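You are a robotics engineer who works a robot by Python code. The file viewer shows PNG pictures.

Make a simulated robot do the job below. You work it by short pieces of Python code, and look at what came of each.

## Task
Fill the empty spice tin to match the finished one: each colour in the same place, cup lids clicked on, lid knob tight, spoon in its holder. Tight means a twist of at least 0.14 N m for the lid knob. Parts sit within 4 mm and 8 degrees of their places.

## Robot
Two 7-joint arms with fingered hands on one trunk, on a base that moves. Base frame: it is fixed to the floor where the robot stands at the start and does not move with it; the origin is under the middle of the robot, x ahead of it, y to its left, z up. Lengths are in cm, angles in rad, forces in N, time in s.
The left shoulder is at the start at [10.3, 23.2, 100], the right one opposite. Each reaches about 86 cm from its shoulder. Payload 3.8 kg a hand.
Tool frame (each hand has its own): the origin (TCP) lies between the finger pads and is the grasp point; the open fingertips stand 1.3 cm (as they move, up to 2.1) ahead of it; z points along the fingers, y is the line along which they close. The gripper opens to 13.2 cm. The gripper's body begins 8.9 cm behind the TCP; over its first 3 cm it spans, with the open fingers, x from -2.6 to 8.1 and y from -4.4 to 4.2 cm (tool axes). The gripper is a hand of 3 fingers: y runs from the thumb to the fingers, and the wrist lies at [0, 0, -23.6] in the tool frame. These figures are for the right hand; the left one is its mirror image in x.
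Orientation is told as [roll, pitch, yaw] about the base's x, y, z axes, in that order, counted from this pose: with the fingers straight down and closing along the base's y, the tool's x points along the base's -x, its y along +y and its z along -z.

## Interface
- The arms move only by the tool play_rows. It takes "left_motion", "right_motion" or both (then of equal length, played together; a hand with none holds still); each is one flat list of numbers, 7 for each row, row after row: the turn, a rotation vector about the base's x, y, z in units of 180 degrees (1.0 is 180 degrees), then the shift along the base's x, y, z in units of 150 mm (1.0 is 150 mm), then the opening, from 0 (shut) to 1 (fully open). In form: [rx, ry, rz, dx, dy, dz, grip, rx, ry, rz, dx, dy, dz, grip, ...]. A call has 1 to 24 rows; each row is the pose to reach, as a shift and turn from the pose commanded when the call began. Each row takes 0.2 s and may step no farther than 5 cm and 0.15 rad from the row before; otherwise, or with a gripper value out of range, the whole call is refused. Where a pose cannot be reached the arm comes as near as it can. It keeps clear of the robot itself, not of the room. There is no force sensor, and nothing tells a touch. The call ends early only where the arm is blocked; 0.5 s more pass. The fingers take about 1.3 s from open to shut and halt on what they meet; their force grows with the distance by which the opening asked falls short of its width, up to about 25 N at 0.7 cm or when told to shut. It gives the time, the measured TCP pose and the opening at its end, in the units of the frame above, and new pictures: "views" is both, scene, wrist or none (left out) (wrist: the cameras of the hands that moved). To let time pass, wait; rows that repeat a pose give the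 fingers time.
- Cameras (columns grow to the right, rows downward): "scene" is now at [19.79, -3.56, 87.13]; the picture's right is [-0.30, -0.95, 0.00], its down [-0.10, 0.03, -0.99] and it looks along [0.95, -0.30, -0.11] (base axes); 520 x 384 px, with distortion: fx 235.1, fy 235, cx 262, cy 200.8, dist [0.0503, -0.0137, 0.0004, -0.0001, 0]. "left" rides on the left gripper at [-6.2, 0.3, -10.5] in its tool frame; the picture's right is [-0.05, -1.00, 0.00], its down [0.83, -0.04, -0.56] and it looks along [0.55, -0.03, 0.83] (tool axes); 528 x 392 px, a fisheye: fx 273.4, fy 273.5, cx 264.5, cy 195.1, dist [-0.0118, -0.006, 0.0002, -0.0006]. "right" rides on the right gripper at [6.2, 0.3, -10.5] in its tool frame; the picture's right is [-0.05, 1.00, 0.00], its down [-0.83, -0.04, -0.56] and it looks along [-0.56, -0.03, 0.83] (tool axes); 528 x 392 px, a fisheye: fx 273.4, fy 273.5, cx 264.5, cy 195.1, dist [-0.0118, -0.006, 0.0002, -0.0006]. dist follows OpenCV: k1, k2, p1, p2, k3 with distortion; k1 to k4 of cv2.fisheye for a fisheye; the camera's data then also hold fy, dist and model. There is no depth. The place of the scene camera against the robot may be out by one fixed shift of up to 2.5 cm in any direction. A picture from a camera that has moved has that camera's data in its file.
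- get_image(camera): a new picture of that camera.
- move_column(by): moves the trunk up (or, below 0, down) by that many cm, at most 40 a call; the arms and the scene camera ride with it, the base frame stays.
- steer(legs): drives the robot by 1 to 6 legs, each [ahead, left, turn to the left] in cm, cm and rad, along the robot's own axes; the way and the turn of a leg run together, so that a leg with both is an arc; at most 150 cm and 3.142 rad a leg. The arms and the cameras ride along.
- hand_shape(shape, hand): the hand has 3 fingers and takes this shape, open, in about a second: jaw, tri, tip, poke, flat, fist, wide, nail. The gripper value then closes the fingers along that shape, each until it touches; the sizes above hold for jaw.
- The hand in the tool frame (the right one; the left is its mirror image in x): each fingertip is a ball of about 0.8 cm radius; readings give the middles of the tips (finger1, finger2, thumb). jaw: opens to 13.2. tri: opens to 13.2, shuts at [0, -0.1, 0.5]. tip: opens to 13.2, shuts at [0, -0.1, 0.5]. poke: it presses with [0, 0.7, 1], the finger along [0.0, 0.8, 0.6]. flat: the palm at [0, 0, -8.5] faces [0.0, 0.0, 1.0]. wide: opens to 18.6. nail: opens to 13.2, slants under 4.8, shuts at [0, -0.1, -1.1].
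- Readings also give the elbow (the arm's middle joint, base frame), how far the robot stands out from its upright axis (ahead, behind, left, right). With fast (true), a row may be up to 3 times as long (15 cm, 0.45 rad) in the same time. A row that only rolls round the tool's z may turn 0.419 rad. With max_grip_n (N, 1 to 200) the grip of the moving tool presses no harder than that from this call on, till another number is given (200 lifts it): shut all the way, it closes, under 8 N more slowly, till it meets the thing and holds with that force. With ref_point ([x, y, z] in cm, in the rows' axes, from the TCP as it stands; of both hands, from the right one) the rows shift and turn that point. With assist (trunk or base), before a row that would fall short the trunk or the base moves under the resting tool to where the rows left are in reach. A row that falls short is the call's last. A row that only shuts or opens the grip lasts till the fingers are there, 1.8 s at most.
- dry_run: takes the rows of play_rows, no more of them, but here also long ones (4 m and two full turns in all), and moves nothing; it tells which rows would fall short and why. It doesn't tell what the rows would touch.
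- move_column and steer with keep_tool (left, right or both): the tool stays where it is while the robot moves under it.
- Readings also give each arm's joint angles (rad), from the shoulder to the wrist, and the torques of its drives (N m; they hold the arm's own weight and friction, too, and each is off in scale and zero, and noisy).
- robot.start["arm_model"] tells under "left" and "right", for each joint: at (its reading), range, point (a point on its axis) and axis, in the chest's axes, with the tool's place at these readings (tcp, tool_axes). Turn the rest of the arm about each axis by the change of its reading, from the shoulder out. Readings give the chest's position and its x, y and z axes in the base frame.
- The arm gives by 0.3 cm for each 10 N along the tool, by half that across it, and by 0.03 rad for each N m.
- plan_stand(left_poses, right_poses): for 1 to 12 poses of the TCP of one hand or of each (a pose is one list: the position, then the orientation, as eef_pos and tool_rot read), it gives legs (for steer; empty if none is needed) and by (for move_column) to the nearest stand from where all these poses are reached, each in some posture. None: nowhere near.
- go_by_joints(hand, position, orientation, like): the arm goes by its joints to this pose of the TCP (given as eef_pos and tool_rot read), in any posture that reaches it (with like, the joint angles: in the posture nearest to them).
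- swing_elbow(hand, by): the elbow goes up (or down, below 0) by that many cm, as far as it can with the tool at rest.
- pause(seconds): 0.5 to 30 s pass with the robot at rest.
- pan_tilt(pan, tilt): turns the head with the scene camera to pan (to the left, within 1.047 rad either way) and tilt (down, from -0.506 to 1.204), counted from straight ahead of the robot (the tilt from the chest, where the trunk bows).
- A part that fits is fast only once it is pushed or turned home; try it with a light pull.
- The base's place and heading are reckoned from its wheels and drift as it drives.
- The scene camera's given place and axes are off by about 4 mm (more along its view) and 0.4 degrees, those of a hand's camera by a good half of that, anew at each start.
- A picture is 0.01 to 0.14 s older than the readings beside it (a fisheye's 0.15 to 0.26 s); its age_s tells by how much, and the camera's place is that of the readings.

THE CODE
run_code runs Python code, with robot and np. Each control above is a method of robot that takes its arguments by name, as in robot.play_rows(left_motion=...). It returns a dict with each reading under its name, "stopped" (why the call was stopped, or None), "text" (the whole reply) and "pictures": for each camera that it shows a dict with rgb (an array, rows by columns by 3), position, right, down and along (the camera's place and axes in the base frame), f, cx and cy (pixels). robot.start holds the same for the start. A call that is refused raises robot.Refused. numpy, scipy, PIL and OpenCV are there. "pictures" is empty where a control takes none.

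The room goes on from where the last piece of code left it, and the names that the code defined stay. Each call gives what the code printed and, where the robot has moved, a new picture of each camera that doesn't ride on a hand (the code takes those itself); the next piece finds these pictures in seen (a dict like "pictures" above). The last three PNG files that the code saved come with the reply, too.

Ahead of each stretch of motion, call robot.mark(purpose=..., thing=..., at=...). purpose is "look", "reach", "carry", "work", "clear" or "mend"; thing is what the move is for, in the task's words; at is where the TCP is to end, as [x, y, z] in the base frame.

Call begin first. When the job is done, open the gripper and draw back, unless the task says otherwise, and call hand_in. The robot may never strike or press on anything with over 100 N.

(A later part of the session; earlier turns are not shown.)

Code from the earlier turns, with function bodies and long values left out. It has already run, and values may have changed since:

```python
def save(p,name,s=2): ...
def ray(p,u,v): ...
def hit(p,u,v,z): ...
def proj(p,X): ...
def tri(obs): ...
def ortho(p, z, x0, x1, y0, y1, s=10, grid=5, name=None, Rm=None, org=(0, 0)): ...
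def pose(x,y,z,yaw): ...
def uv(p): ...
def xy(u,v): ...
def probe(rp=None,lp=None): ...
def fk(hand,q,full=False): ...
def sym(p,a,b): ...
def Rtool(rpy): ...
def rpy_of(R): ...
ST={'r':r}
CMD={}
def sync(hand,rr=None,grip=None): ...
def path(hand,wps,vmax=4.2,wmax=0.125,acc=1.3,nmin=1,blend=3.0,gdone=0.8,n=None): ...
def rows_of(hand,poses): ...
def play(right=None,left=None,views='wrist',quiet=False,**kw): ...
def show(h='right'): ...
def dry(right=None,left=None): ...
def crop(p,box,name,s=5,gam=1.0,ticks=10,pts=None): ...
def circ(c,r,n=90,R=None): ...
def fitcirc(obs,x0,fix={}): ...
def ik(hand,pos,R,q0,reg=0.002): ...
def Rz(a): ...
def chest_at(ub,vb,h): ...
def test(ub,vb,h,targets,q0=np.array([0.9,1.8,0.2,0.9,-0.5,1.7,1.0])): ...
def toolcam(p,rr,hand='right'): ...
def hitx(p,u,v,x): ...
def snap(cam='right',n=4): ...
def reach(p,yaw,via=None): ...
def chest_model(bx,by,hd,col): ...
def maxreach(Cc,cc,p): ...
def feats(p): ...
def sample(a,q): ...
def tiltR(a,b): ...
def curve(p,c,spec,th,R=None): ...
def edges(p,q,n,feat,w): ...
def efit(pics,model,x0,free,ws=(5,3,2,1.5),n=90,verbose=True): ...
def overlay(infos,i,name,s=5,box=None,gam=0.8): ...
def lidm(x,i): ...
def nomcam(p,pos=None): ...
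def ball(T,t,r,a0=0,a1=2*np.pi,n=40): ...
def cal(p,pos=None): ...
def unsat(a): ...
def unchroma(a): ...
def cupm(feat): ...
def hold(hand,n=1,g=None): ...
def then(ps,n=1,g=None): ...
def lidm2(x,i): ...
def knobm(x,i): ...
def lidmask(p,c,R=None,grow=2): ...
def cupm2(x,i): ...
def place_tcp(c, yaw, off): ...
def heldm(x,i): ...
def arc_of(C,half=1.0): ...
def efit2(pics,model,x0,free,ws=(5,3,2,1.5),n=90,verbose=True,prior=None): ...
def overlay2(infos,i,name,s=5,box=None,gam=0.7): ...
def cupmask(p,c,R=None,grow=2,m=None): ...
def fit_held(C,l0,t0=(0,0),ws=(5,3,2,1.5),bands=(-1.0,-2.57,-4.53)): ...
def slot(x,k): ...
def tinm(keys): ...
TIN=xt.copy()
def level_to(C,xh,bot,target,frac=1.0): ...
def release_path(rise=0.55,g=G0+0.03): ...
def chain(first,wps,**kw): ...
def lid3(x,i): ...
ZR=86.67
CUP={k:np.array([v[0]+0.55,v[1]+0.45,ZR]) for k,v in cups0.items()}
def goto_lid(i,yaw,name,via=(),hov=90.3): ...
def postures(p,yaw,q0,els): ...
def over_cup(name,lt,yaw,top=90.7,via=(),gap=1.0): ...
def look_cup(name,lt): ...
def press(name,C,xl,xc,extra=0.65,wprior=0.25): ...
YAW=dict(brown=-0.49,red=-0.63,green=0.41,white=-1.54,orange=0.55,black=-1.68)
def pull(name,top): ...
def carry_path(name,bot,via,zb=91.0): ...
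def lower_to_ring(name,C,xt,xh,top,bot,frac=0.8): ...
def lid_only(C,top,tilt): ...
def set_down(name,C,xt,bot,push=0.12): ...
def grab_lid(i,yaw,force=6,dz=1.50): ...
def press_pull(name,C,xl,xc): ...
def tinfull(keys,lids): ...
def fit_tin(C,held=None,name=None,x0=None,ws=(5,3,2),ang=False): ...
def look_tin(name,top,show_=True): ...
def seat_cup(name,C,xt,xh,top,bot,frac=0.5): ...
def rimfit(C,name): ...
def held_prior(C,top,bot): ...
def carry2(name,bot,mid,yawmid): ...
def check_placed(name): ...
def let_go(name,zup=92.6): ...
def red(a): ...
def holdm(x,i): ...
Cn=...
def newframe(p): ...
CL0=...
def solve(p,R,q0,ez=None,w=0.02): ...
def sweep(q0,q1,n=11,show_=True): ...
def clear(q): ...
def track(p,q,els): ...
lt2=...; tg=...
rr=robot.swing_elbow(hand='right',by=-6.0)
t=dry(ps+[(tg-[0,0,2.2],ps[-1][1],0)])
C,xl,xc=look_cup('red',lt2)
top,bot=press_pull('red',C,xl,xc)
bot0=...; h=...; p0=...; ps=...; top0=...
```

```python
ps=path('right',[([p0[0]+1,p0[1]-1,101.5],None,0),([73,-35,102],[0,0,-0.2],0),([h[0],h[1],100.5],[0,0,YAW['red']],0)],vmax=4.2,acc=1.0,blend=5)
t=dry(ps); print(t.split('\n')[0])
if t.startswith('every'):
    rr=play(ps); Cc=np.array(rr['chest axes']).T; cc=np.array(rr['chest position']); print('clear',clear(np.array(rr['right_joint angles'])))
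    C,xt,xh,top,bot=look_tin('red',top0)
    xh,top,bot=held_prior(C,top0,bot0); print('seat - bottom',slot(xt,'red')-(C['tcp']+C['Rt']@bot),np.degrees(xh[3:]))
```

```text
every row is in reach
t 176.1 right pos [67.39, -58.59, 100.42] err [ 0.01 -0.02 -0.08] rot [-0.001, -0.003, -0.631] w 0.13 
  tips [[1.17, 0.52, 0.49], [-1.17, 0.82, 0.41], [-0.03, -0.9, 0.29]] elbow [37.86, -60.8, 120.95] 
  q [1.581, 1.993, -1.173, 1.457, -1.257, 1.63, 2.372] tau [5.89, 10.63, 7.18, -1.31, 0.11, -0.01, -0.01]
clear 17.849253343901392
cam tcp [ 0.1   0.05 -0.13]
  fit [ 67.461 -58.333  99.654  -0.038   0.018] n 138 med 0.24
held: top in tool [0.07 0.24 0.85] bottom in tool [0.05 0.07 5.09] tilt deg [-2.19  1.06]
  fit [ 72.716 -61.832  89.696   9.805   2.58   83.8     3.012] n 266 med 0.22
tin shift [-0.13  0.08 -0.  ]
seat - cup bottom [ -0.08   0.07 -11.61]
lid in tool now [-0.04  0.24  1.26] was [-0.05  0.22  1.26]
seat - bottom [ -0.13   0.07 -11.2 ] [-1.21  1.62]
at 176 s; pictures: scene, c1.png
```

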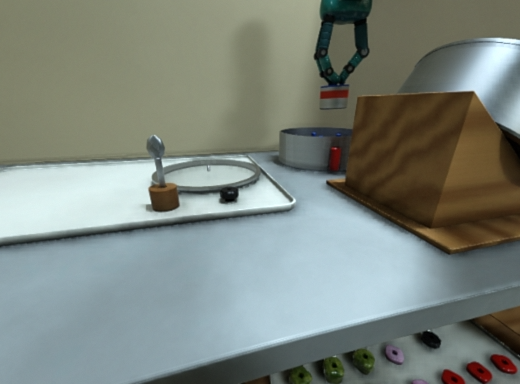

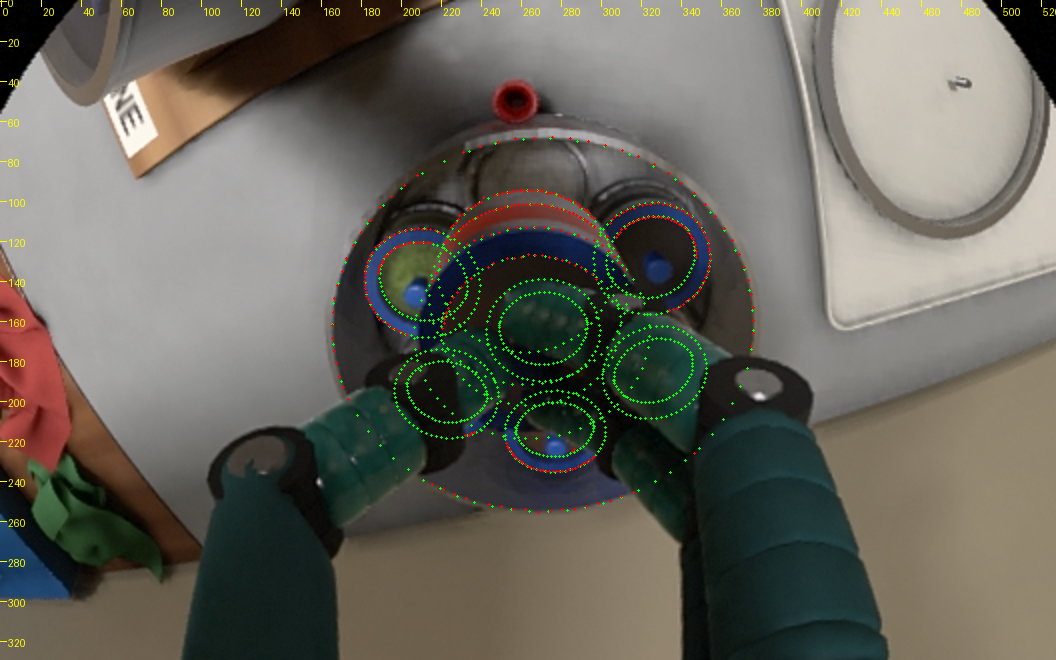

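```python
CR=C; TR=xt.copy()
if seat_cup('red',C,xt,xh,top,bot,0.6):
    print('clear',clear(np.array(ST['r']['right_joint angles'])))
    CR2=let_go('red')
```

```text
every row is in reach
t 178.2 right pos [66.98, -58.52, 89.85] err [-0.17  0.05 -0.1 ] rot [0.023, -0.007, -0.628] w 0.12 
  tips [[1.17, 0.52, 0.49], [-1.17, 0.82, 0.41], [-0.03, -0.9, 0.29]] elbow [37.99, -61.21, 120.62] 
  q [1.408, 1.993, -1.321, 1.562, -1.203, 1.272, 2.365] tau [6.03, 12.64, 7.26, -1.99, -0.03, -0.18, 0.13]
cam tcp [ 0.06  0.1  -0.07]
lid in tool [-0.07  0.25  1.26] was [-0.04  0.24  1.26]
  fit [ 72.826 -61.888  89.656   9.805   2.58   83.8     3.012] n 490 med 0.32
correction [ 0.08 -0.07] bottom z 84.45
every row is in reach
t 179.4 right pos [67.26, -58.7, 88.4] err [ 0.03 -0.06  0.2 ] rot [0.025, -0.009, -0.628] w 0.12 
  tips [[1.29, 0.35, 0.44], [-1.2, 0.69, 0.53], [-0.03, -0.9, 0.29]] elbow [37.89, -60.88, 120.58] 
  q [1.384, 1.977, -1.34, 1.557, -1.201, 1.227, 2.361] tau [5.56, 12.34, 6.5, -1.3, 0.15, -0.28, 0.02]
clear 15.358500527464956
every row is in reach
t 181.3 right pos [67.27, -58.66, 92.6] err [ 0.04 -0.02  0.  ] rot [0.002, -0.002, -0.63] w 2.43 
  tips [[1.14, 1.93, 0.56], [-1.19, 1.92, 0.53], [0.03, -2.12, 0.38]] elbow [37.87, -61.19, 120.84] 
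  q [1.424, 1.991, -1.257, 1.532, -1.216, 1.377, 2.37] tau [6.61, 13.1, 7.32, -1.48, -0.06, -0.02, 0.12]
cam tcp [-0.01  0.12  0.01]
  fit [ 72.77  -61.858  90.056   9.805   2.58   83.8     3.012] n 583 med 0.28
tin shift [-0.07  0.05  0.36]
   yellow off seat [ 0.08 -0.04] below rim 2.64 n 96
   brown off seat [ 0.16 -0.07] below rim 2.70 n 150
   white off seat [ 0.01 -0.16] below rim 2.66 n 125
   green off seat [-0.01  0.07] below rim 2.60 n 74
   red off seat [0.1 0.1] below rim 2.61 n 69
at 181 s; pictures: scene, c3.png, c2.png
```

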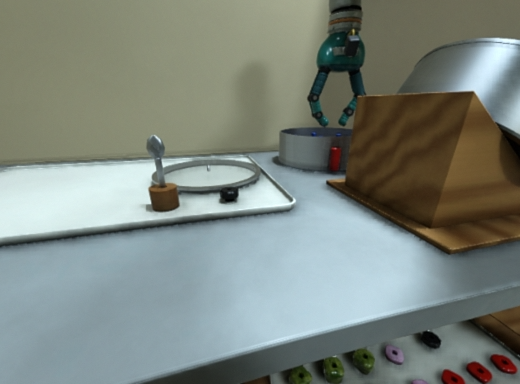

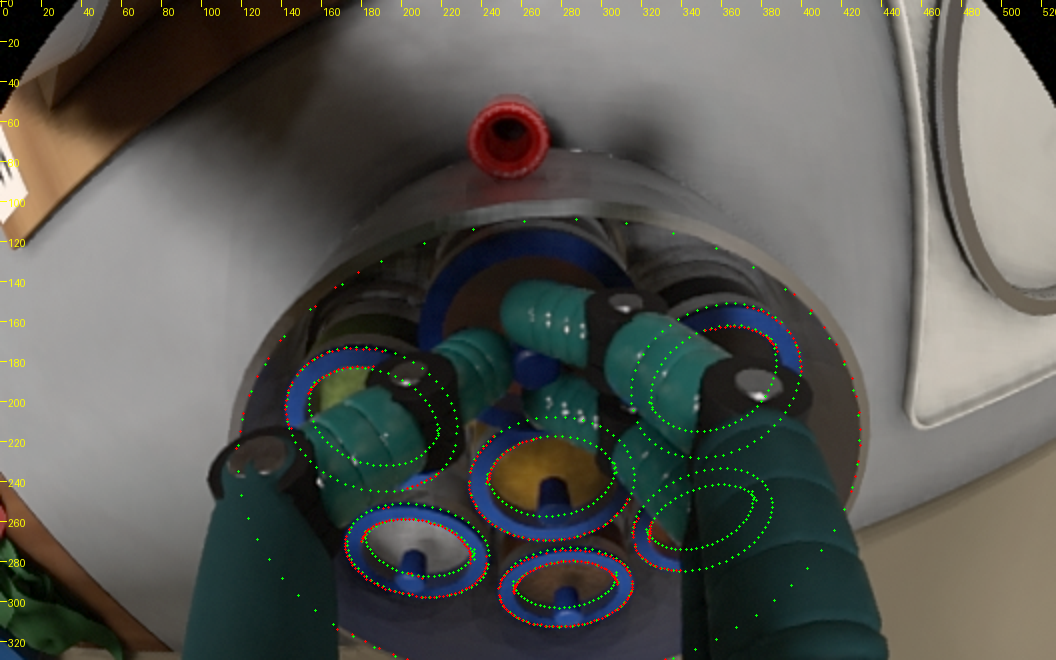

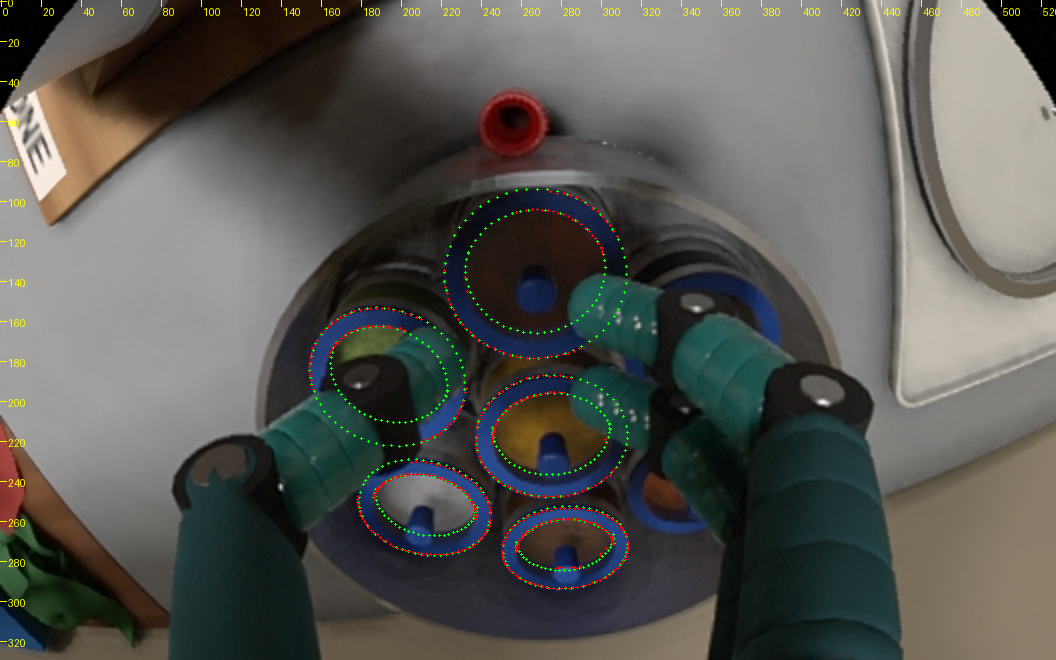

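```python
CRL=ST['low'][0]; TRL=ST['low'][1]
CR3=cal(snap()); print(CR3['tcp_cam']-CR3['tcp'],np.abs(CR3['rgb'].astype(float)-CR2['rgb']).mean())
xt3,inf=fit_tin(CR3,None,None); xt3,inf=fit_tin(CR3,None,None,xt3); overlay2([inf],0,'c1.png',3,(110,30,440,330))
for C_,T_ in ((CR,TR),(CRL,TRL),(CR3,xt3)):
    m=lambda x,i:[(x[:3],None,(x[3],[0],'out',red))]
    h0=np.r_[T_[:2]+11.1*np.array([np.cos(T_[4]),np.sin(T_[4])]),T_[2]-2.15]
    x,infh_=efit2([C_],m,[*h0,0.95],[0,1,3],ws=(6,4,2,1.5),n=40); d=x[:2]-T_[:2]; print('  r',np.linalg.norm(d).round(2),'ang',np.degrees(np.arctan2(d[1],d[0])).round(2),d)
crop(CRL,(225,40,285,100),'c2.png',14,0.6,5)
```

```text
[-0.01  0.12  0.01] 0.504172786538858
  fit [ 72.769 -61.86   90.055   9.805   2.58   83.8     3.012] n 587 med 0.30
  fit [ 72.754 -61.843  90.075   9.805   2.58   83.8     3.012] n 618 med 0.34
  fit [ 63.25  -55.807  87.546   0.929] n 40 med 0.18
  r 11.22 ang 147.53 [-9.47  6.02]
  fit [ 63.384 -55.868  87.506   0.937] n 39 med 0.12
  r 11.2 ang 147.48 [-9.44  6.02]
  fit [ 63.322 -55.829  87.925   0.938] n 38 med 0.19
  r 11.19 ang 147.48 [-9.43  6.01]
at 181 s; pictures: c1.png, c2.png
```

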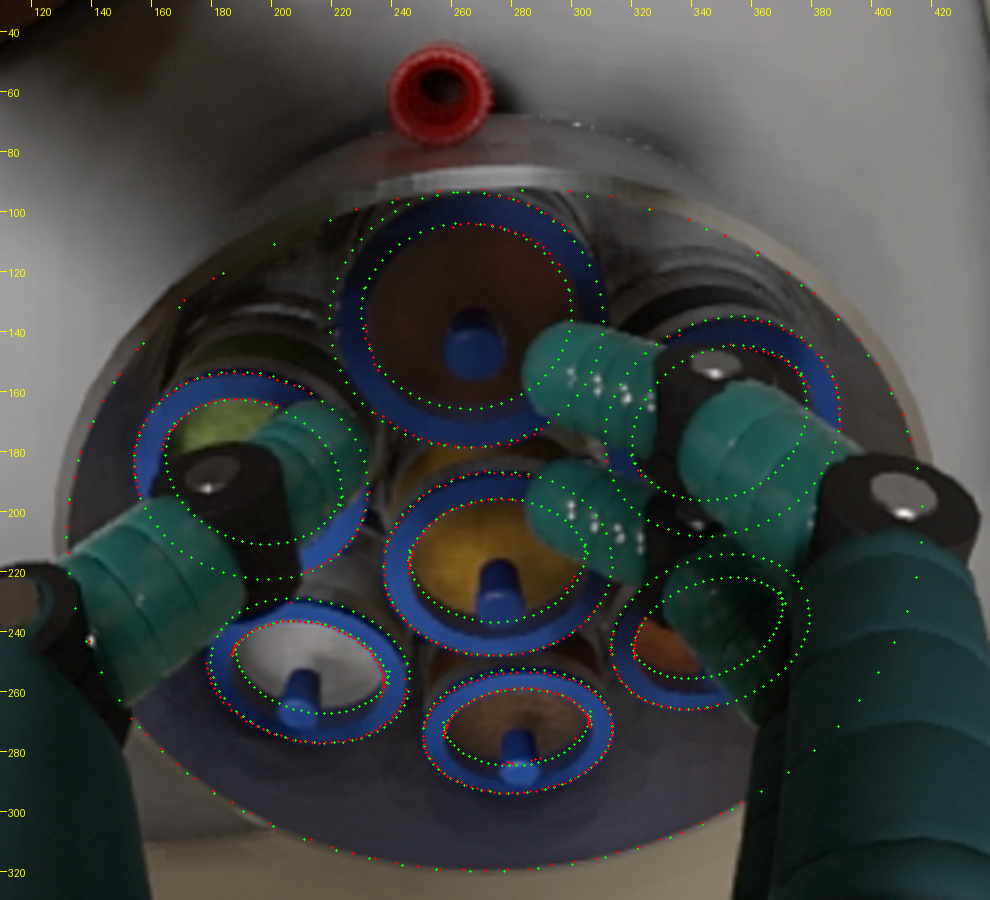

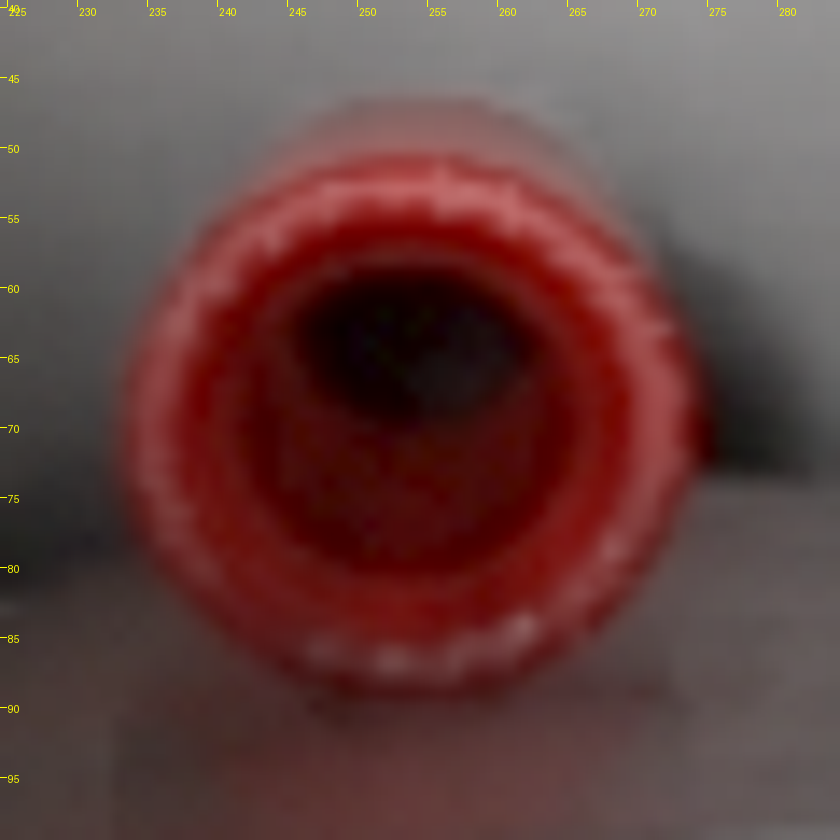

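```python
HOLD_OFF=np.array([-9.44,6.02])
crop(CL0,(243,268,273,302),'c1.png',24,0.8,5); crop(Cn,(435,168,465,196),'c2.png',24,0.8,5)
S=snap('scene',6); crop(S,(140,125,270,215),'c3.png',9,0.8,10)
print(S['position'],S['along'])
```

```text
[ 32.04 -15.65  96.67] [ 0.74 -0.54 -0.39]
at 181 s; pictures: c1.png, c2.png, c3.png
```

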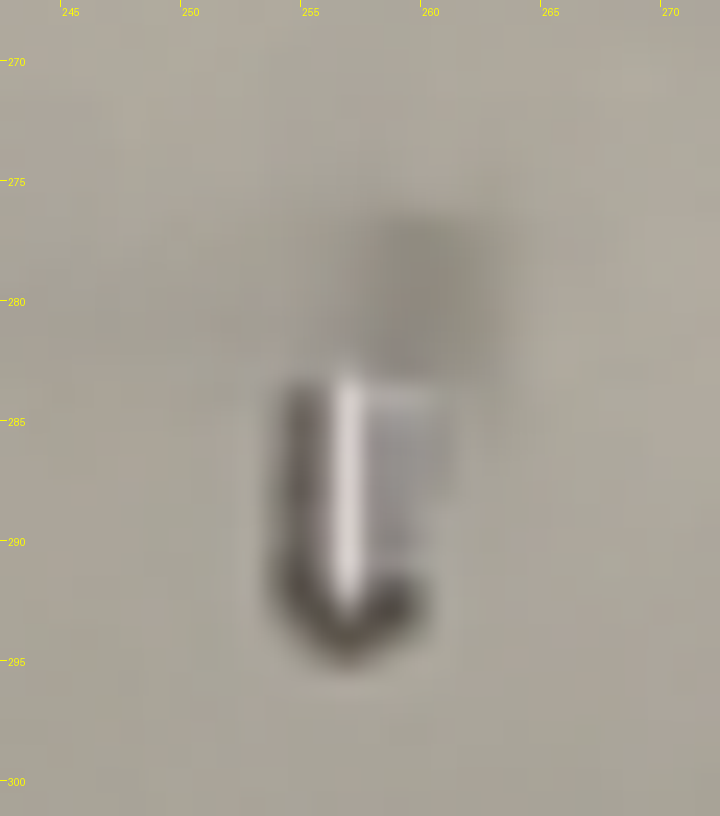

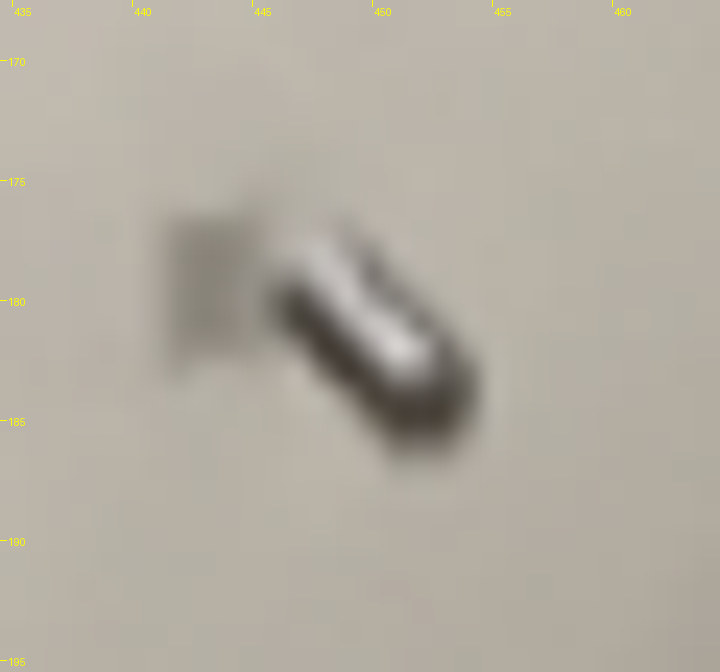

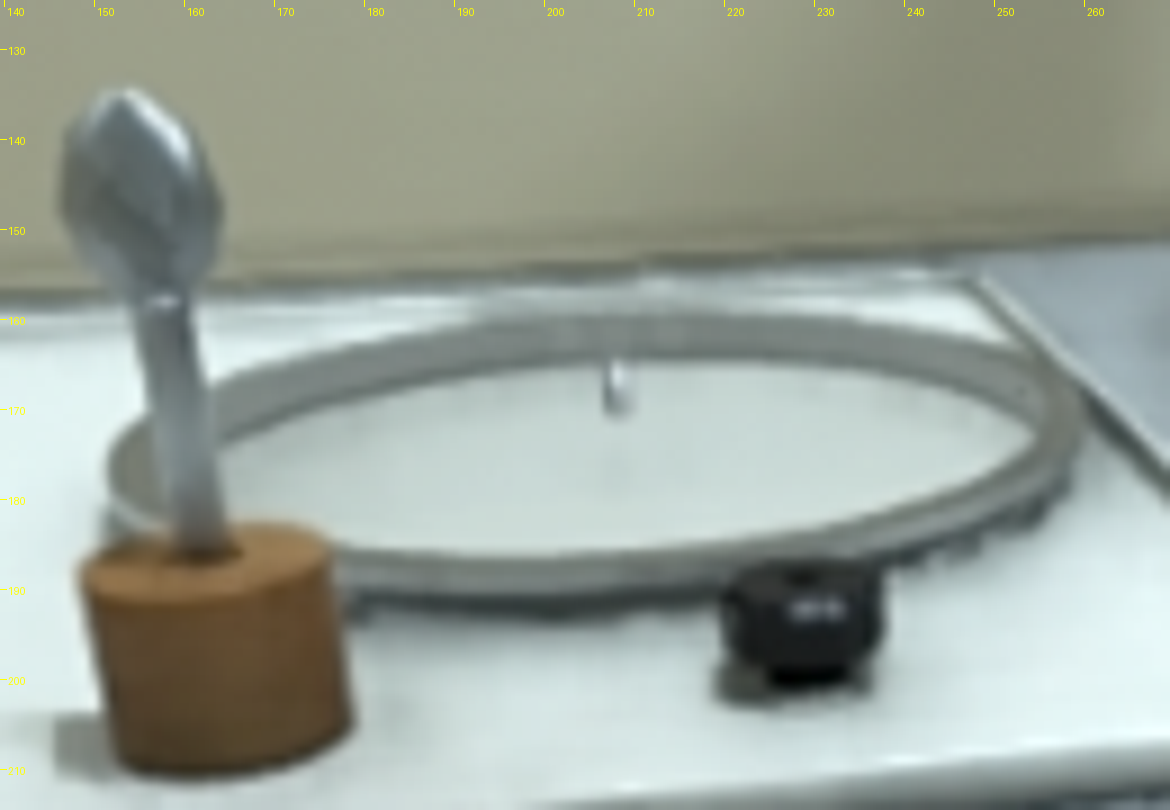

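```python
print('base',tri([(CL0,257.3,284.3),(Cn,447.7,178.8)])); print('top',tri([(CL0,257,294.3),(Cn,452.5,184.7)]))
def bigm(x,i): return [(x[:3],None,(x[3],[0,-0.25],'out','any')),(x[:3],None,(x[4],[0,-x[5]],'in','lum-'))]
xb,infb=efit2([CL0,Cn,CR],bigm,[75.1,-33.0,83.7,10.1,9.1,1.0],[0,1,2,3,4],ws=(5,3,2,1.5)); overlay2([infb],0,'c1.png',5); overlay2([infb],1,'c2.png',5)
KN=np.array([62.2,-30.25,84.3])
ps=path('right',[([68,-56,97.5],[0,0,-0.2],0.22),([66,-40,98],[0,0,1.0],0.33),([KN[0],KN[1],91],[0,0,1.9],0.33)],vmax=4.2,wmax=0.14,acc=1.4,blend=5); print(len(ps),dry(ps[:24]))
```

```text
base (array([ 75.51, -32.73,  83.49]), [array([0. , 0.1]), array([-0., -0.])])
top (array([ 75.58, -32.73,  84.69]), [array([-0. , -0.1]), array([0. , 0.1])])
  fit [ 75.558 -32.7    83.411  10.49    9.357   1.   ] n 337 med 0.25
21 every row is in reach
right fingertips at the last pose, as now bent (base frame): [[60.8, -32.0, 90.5], [60.1, -29.7, 90.5], [64.2, -29.6, 90.6]]
at 181 s; pictures: scene, c1.png, c2.png
```

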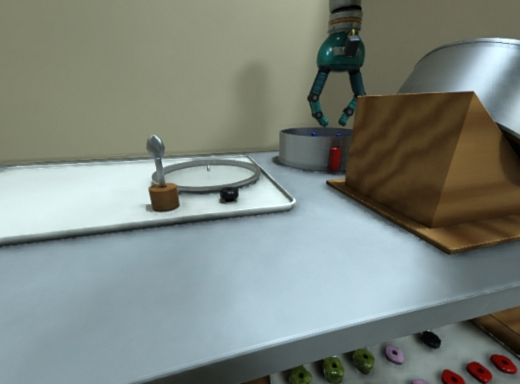

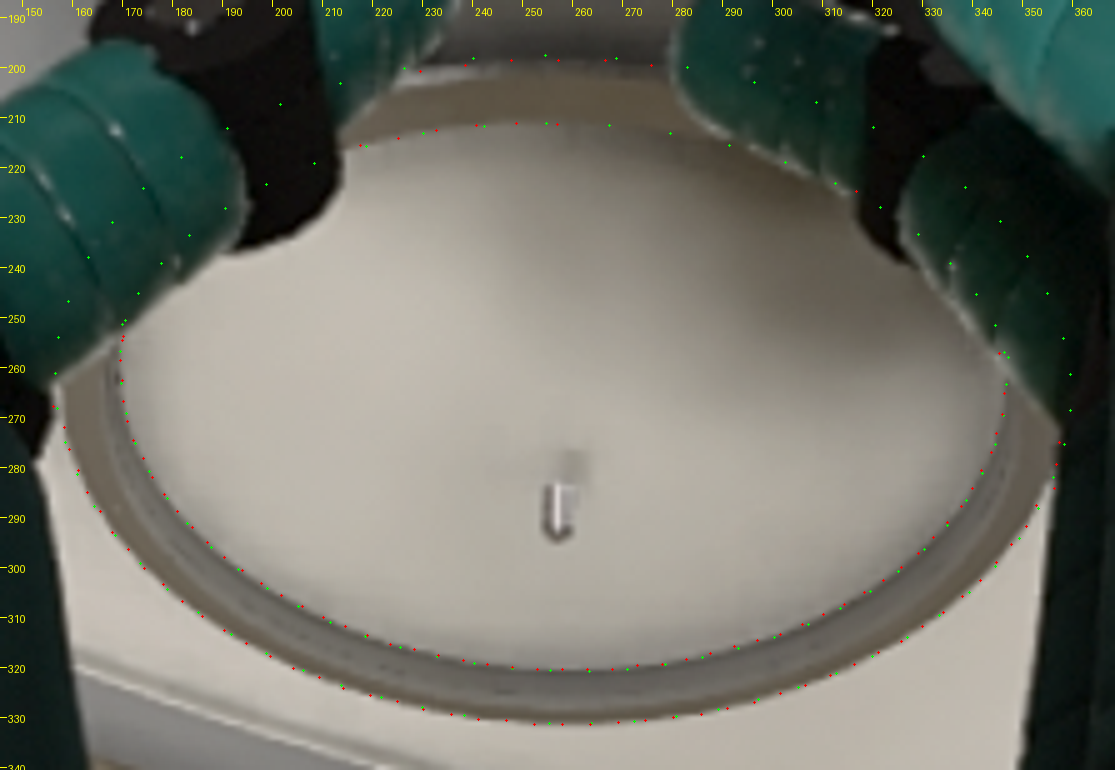

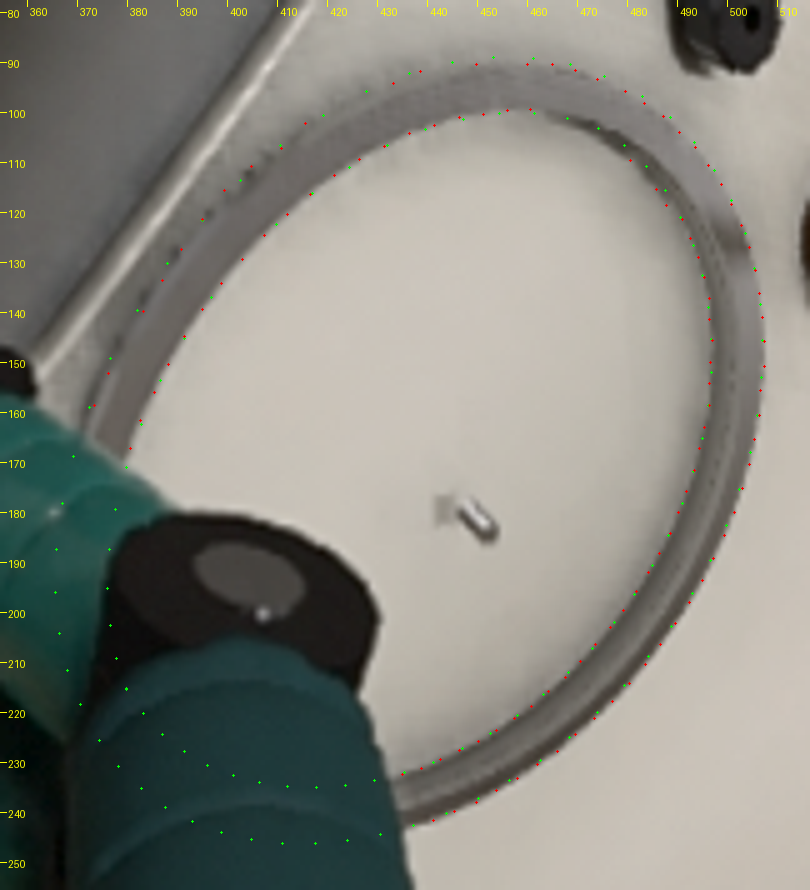

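```python
STUD=np.array([75.53,-32.73,83.55])
robot.mark(purpose='reach',thing='lid knob',at=[62.2,-30.25,84.4])
ps=path('right',[([68,-56,99],[0,0,-0.15],0.22),([66,-42,100],[0,0,1.0],0.33),([KN[0]+0.3,KN[1]-0.6,98.5],[0,0,1.75],0.33)],vmax=4.2,wmax=0.14,acc=1.4,blend=5); t=dry(ps); print(len(ps),t.split('\n')[0])
def elb():
    global Cc,cc
    rr=ST['r']; Cc=np.array(rr['chest axes']).T; cc=np.array(rr['chest position']); c=clear(np.array(rr['right_joint angles'])); print('elbow',rr['right_elbow'],'clear %.1f'%c); return c
if t.startswith('every'):
    play(ps); elb(); CK0=cal(snap(n=3)); crop(CK0,(0,0,528,392),'c1.png',2,0.7,50)
```

```text
20 every row is in reach
t 185.8 right pos [62.46, -30.73, 98.47] err [-0.04  0.12 -0.03] rot [0.006, 0.002, 1.75] w 4.33 
  tips [[1.22, 2.91, 0.51], [-1.18, 3.0, 0.46], [-0.03, -3.05, 0.35]] elbow [47.39, -56.06, 118.17] 
  q [1.641, 1.625, -0.946, 2.037, -1.297, 1.689, 0.946] tau [9.91, 7.1, 7.04, -1.38, 0.07, -0.09, 0.06]
elbow [47.39, -56.06, 118.17] clear 14.6
at 186 s; pictures: scene, c1.png
```

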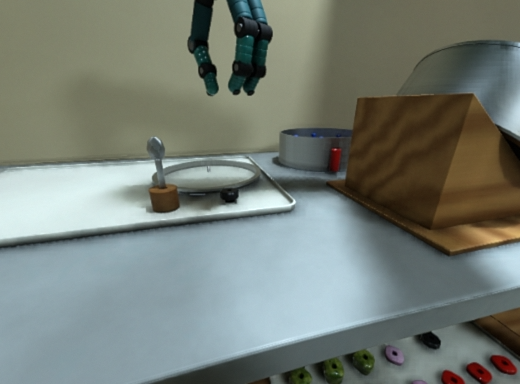

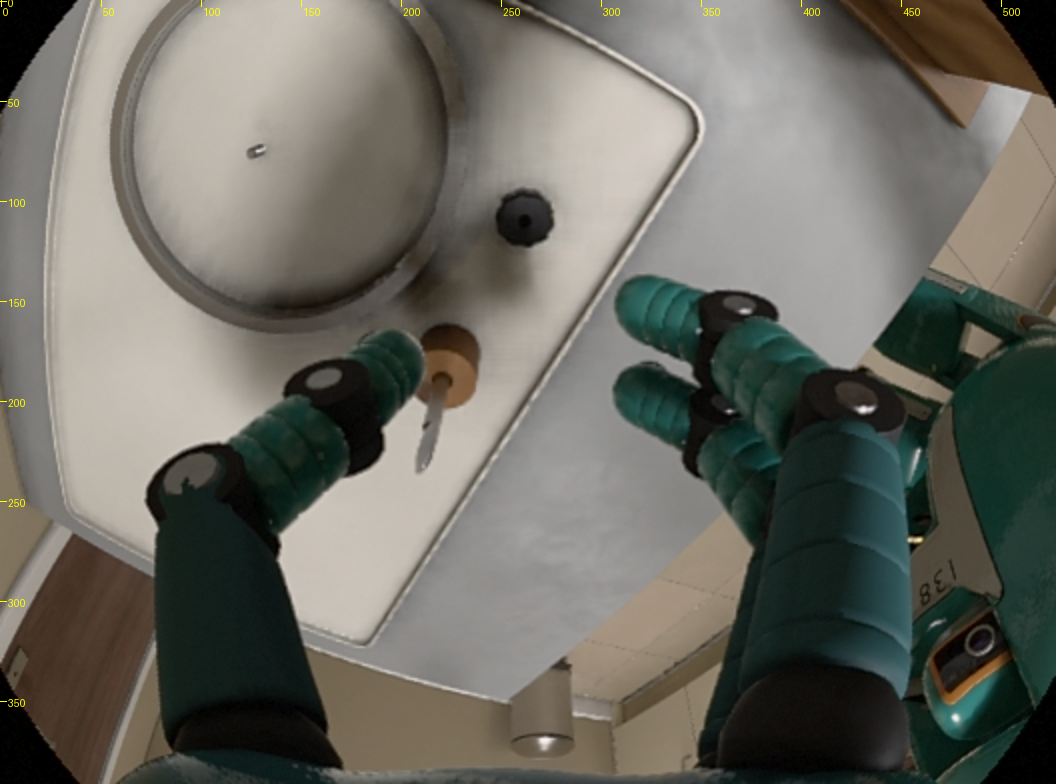

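```python
def knobm(x,i): return [(x[:3],None,(x[3],[-0.15,-0.95],'out','lum+')),(x[:3],None,(x[4],[0],'out','lum+'))]
xk,infk=efit2([CK0],knobm,[*KN,1.35,0.33],[0,1,3],ws=(5,3,2,1.5),n=60)
ps=path('right',[([xk[0],xk[1],90.5],[0,0,1.9],0.33)],vmax=3,acc=1.0); t=dry(ps); print(t.split('\n')[0])
if t.startswith('every'):
    play(ps); elb(); CK1=cal(snap()); print(CK1['tcp_cam']-CK1['tcp'])
    xk,infk=efit2([CK1],knobm,xk,[0,1,3,4],ws=(5,3,2,1.5),n=60); overlay2([infk],0,'c1.png',14,None,0.45)
    xk2,infk2=efit2([Cn,CK0,CK1],knobm,xk,[0,1,2,3],ws=(3,2,1.5),n=60)
    crop(CK1,(0,0,528,392),'c2.png',2,0.7,50)
```

```text
fit [ 62.381 -30.19   84.3     1.357   0.33 ] n 104 med 0.17
every row is in reach
t 187.5 right pos [62.42, -30.16, 90.39] err [ 0.04  0.03 -0.11] rot [0.005, 0.004, 1.903] w 4.33 
  tips [[1.22, 2.91, 0.51], [-1.18, 3.0, 0.46], [-0.03, -3.05, 0.35]] elbow [48.08, -56.26, 115.79] 
  q [1.497, 1.59, -1.031, 2.096, -1.447, 1.508, 0.827] tau [10.06, 9.35, 6.83, -0.53, -0.08, -0.17, 0.03]
elbow [48.08, -56.26, 115.79] clear 12.8
[-0.1   0.09 -0.17]
  fit [ 62.45  -30.14   84.3     1.351   0.304] n 58 med 0.43
  fit [ 62.379 -30.204  84.326   1.357   0.304] n 221 med 0.31
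at 187 s; pictures: scene, c1.png, c2.png
```

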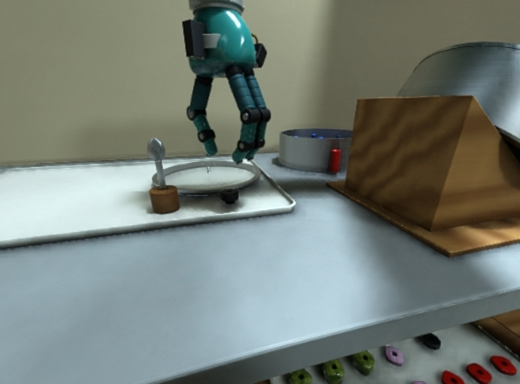

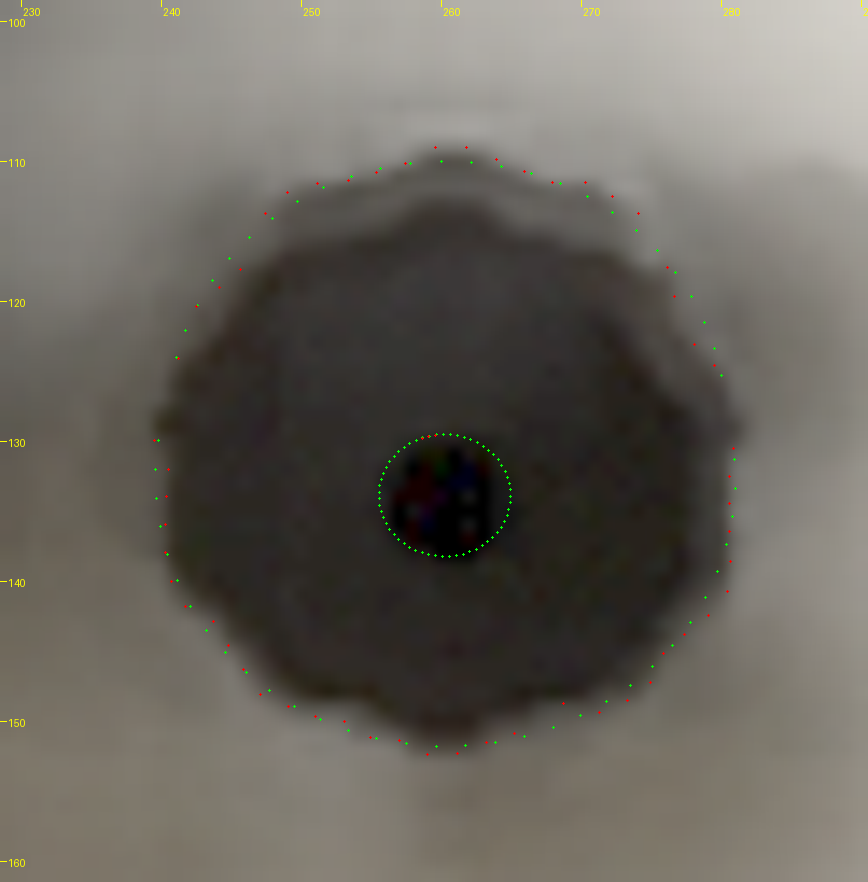

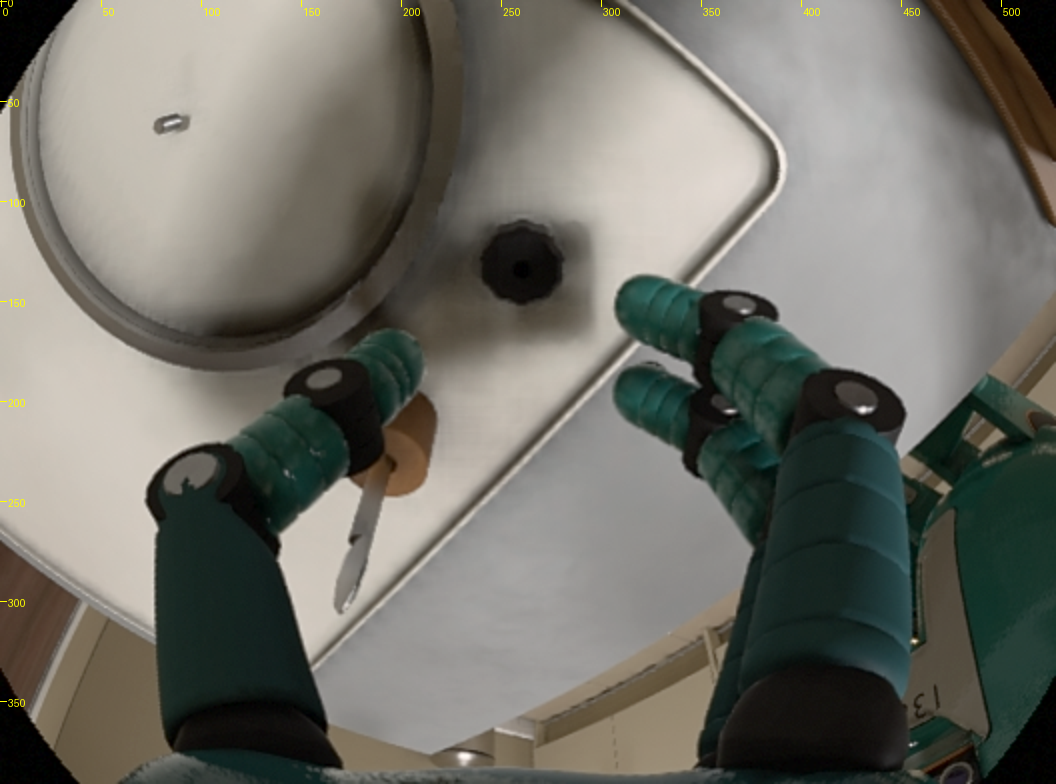

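```python
g=place_tcp([xk[0],xk[1],84.38],2.3,[0,0.05,0.0]); print(g)
ps=path('right',[([g[0],g[1],87],[0,0,2.3],0.27),(g,None,0.27)],vmax=2,wmax=0.14,acc=0.8); t=dry(ps); print(t.split('\n')[0])
if t.startswith('every'):
    play(ps,views='none',quiet=True); elb()
    rr=play(hold('right',1,0.0),max_grip_n=15)
    CK2=cal(snap()); print(CK2['tcp_cam']-CK2['tcp'])
    crop(CK2,(200,120,330,230),'c1.png',8,0.45,10,[(proj(CK2,circ([xk[0],xk[1],84.35],r_,40)),'lime') for r_ in(0.3,1.3)])
    S=snap('scene',3); crop(S,(185,150,275,220),'c2.png',11,0.7)
```

```text
[ 62.49 -30.11  84.38]
every row is in reach
elbow [48.54, -55.9, 113.44] clear 10.9
t 190.7 right pos [62.52, -30.11, 84.43] err [ 0.03 -0.    0.05] rot [0.004, 0.0, 2.303] w 2.03 
  tips [[1.16, 1.69, 0.41], [-1.22, 1.82, 0.52], [-0.05, -1.76, 0.32]] elbow [48.54, -55.9, 113.44] 
  q [1.457, 1.566, -1.134, 2.101, -1.552, 1.384, 0.443] tau [10.34, 9.49, 6.96, -0.26, -0.07, -0.13, 0.06]
[-0.08  0.01 -0.1 ]
at 191 s; pictures: scene, c1.png, c2.png
```

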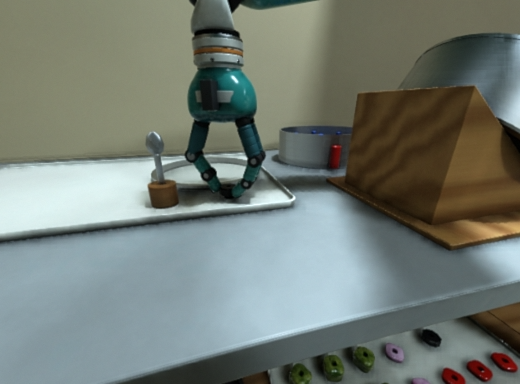

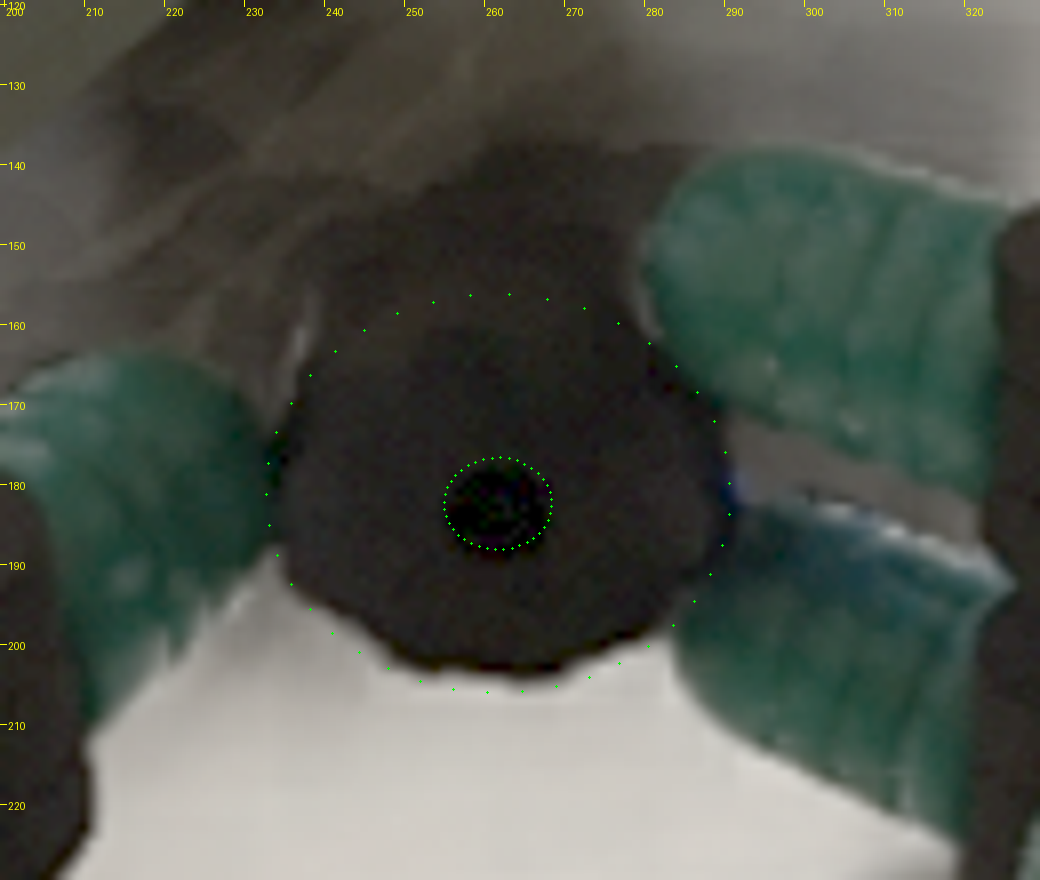

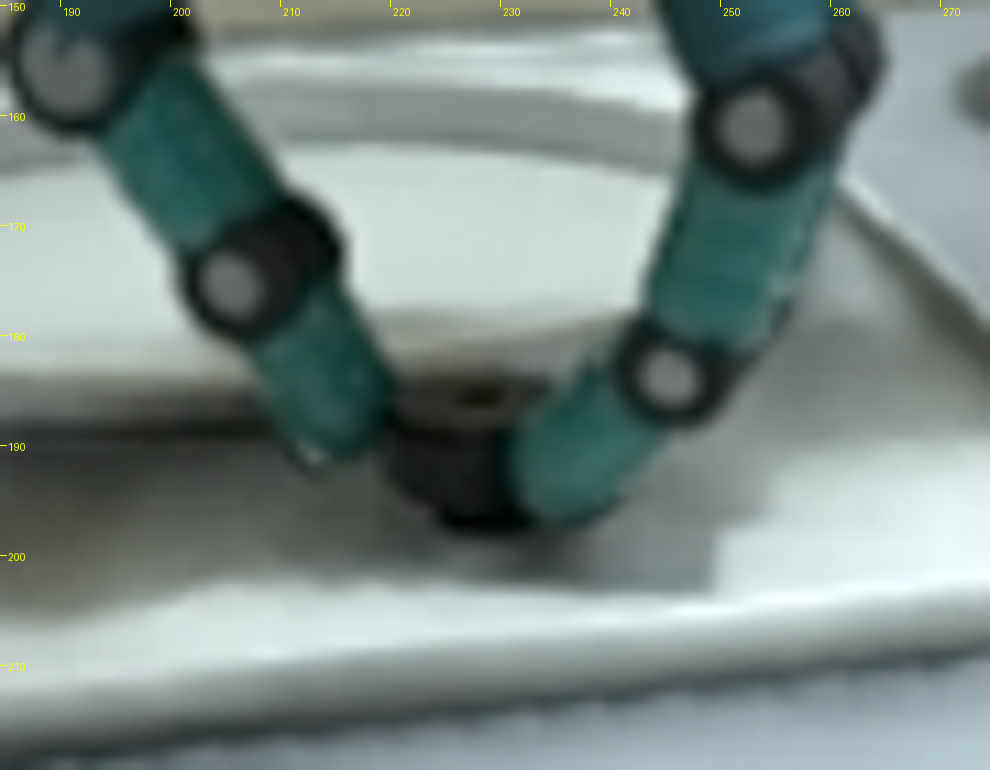

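```python
robot.mark(purpose='carry',thing='lid knob onto the stud of the lid',at=[75.5,-32.7,86.0])
p0=CMD['right']['p']
ps=path('right',[([p0[0]+0.5,p0[1],88.5],[0,0,2.45],0),([STUD[0],STUD[1],90.0],[0,0,4.4],0)],vmax=4,wmax=0.14,acc=1.4,blend=3); t=dry(ps); print(len(ps),t.split('\n')[0])
if t.startswith('every'):
    play(ps); elb(); CK3=cal(snap()); print(CK3['tcp_cam']-CK3['tcp'])
    crop(CK3,(200,95,330,230),'c1.png',8,0.5,10,[(proj(CK3,circ(STUD+[0,0,dz],0.3,30)),'lime') for dz in(0,1.2)])
    crop(CK3,(0,0,528,392),'c2.png',2,0.7,50)
    S=snap('scene',3); crop(S,(165,115,255,190),'c3.png',11,0.7)
```

```text
18 every row is in reach
t 194.7 right pos [75.56, -32.64, 89.92] err [ 0.03  0.09 -0.08] rot [0.005, 0.0, -1.881] w 1.99 
  tips [[1.16, 1.69, 0.41], [-1.22, 1.82, 0.52], [0.0, -1.77, 0.37]] elbow [52.65, -51.54, 112.53] 
  q [1.545, 1.375, -1.031, 1.524, -1.531, 1.599, -2.044] tau [14.59, 10.79, 7.87, 0.14, -0.09, -0.11, 0.03]
elbow [52.65, -51.54, 112.53] clear 11.1
[ 0.13 -0.09 -0.1 ]
at 195 s; pictures: scene, c1.png, c2.png, c3.png
```

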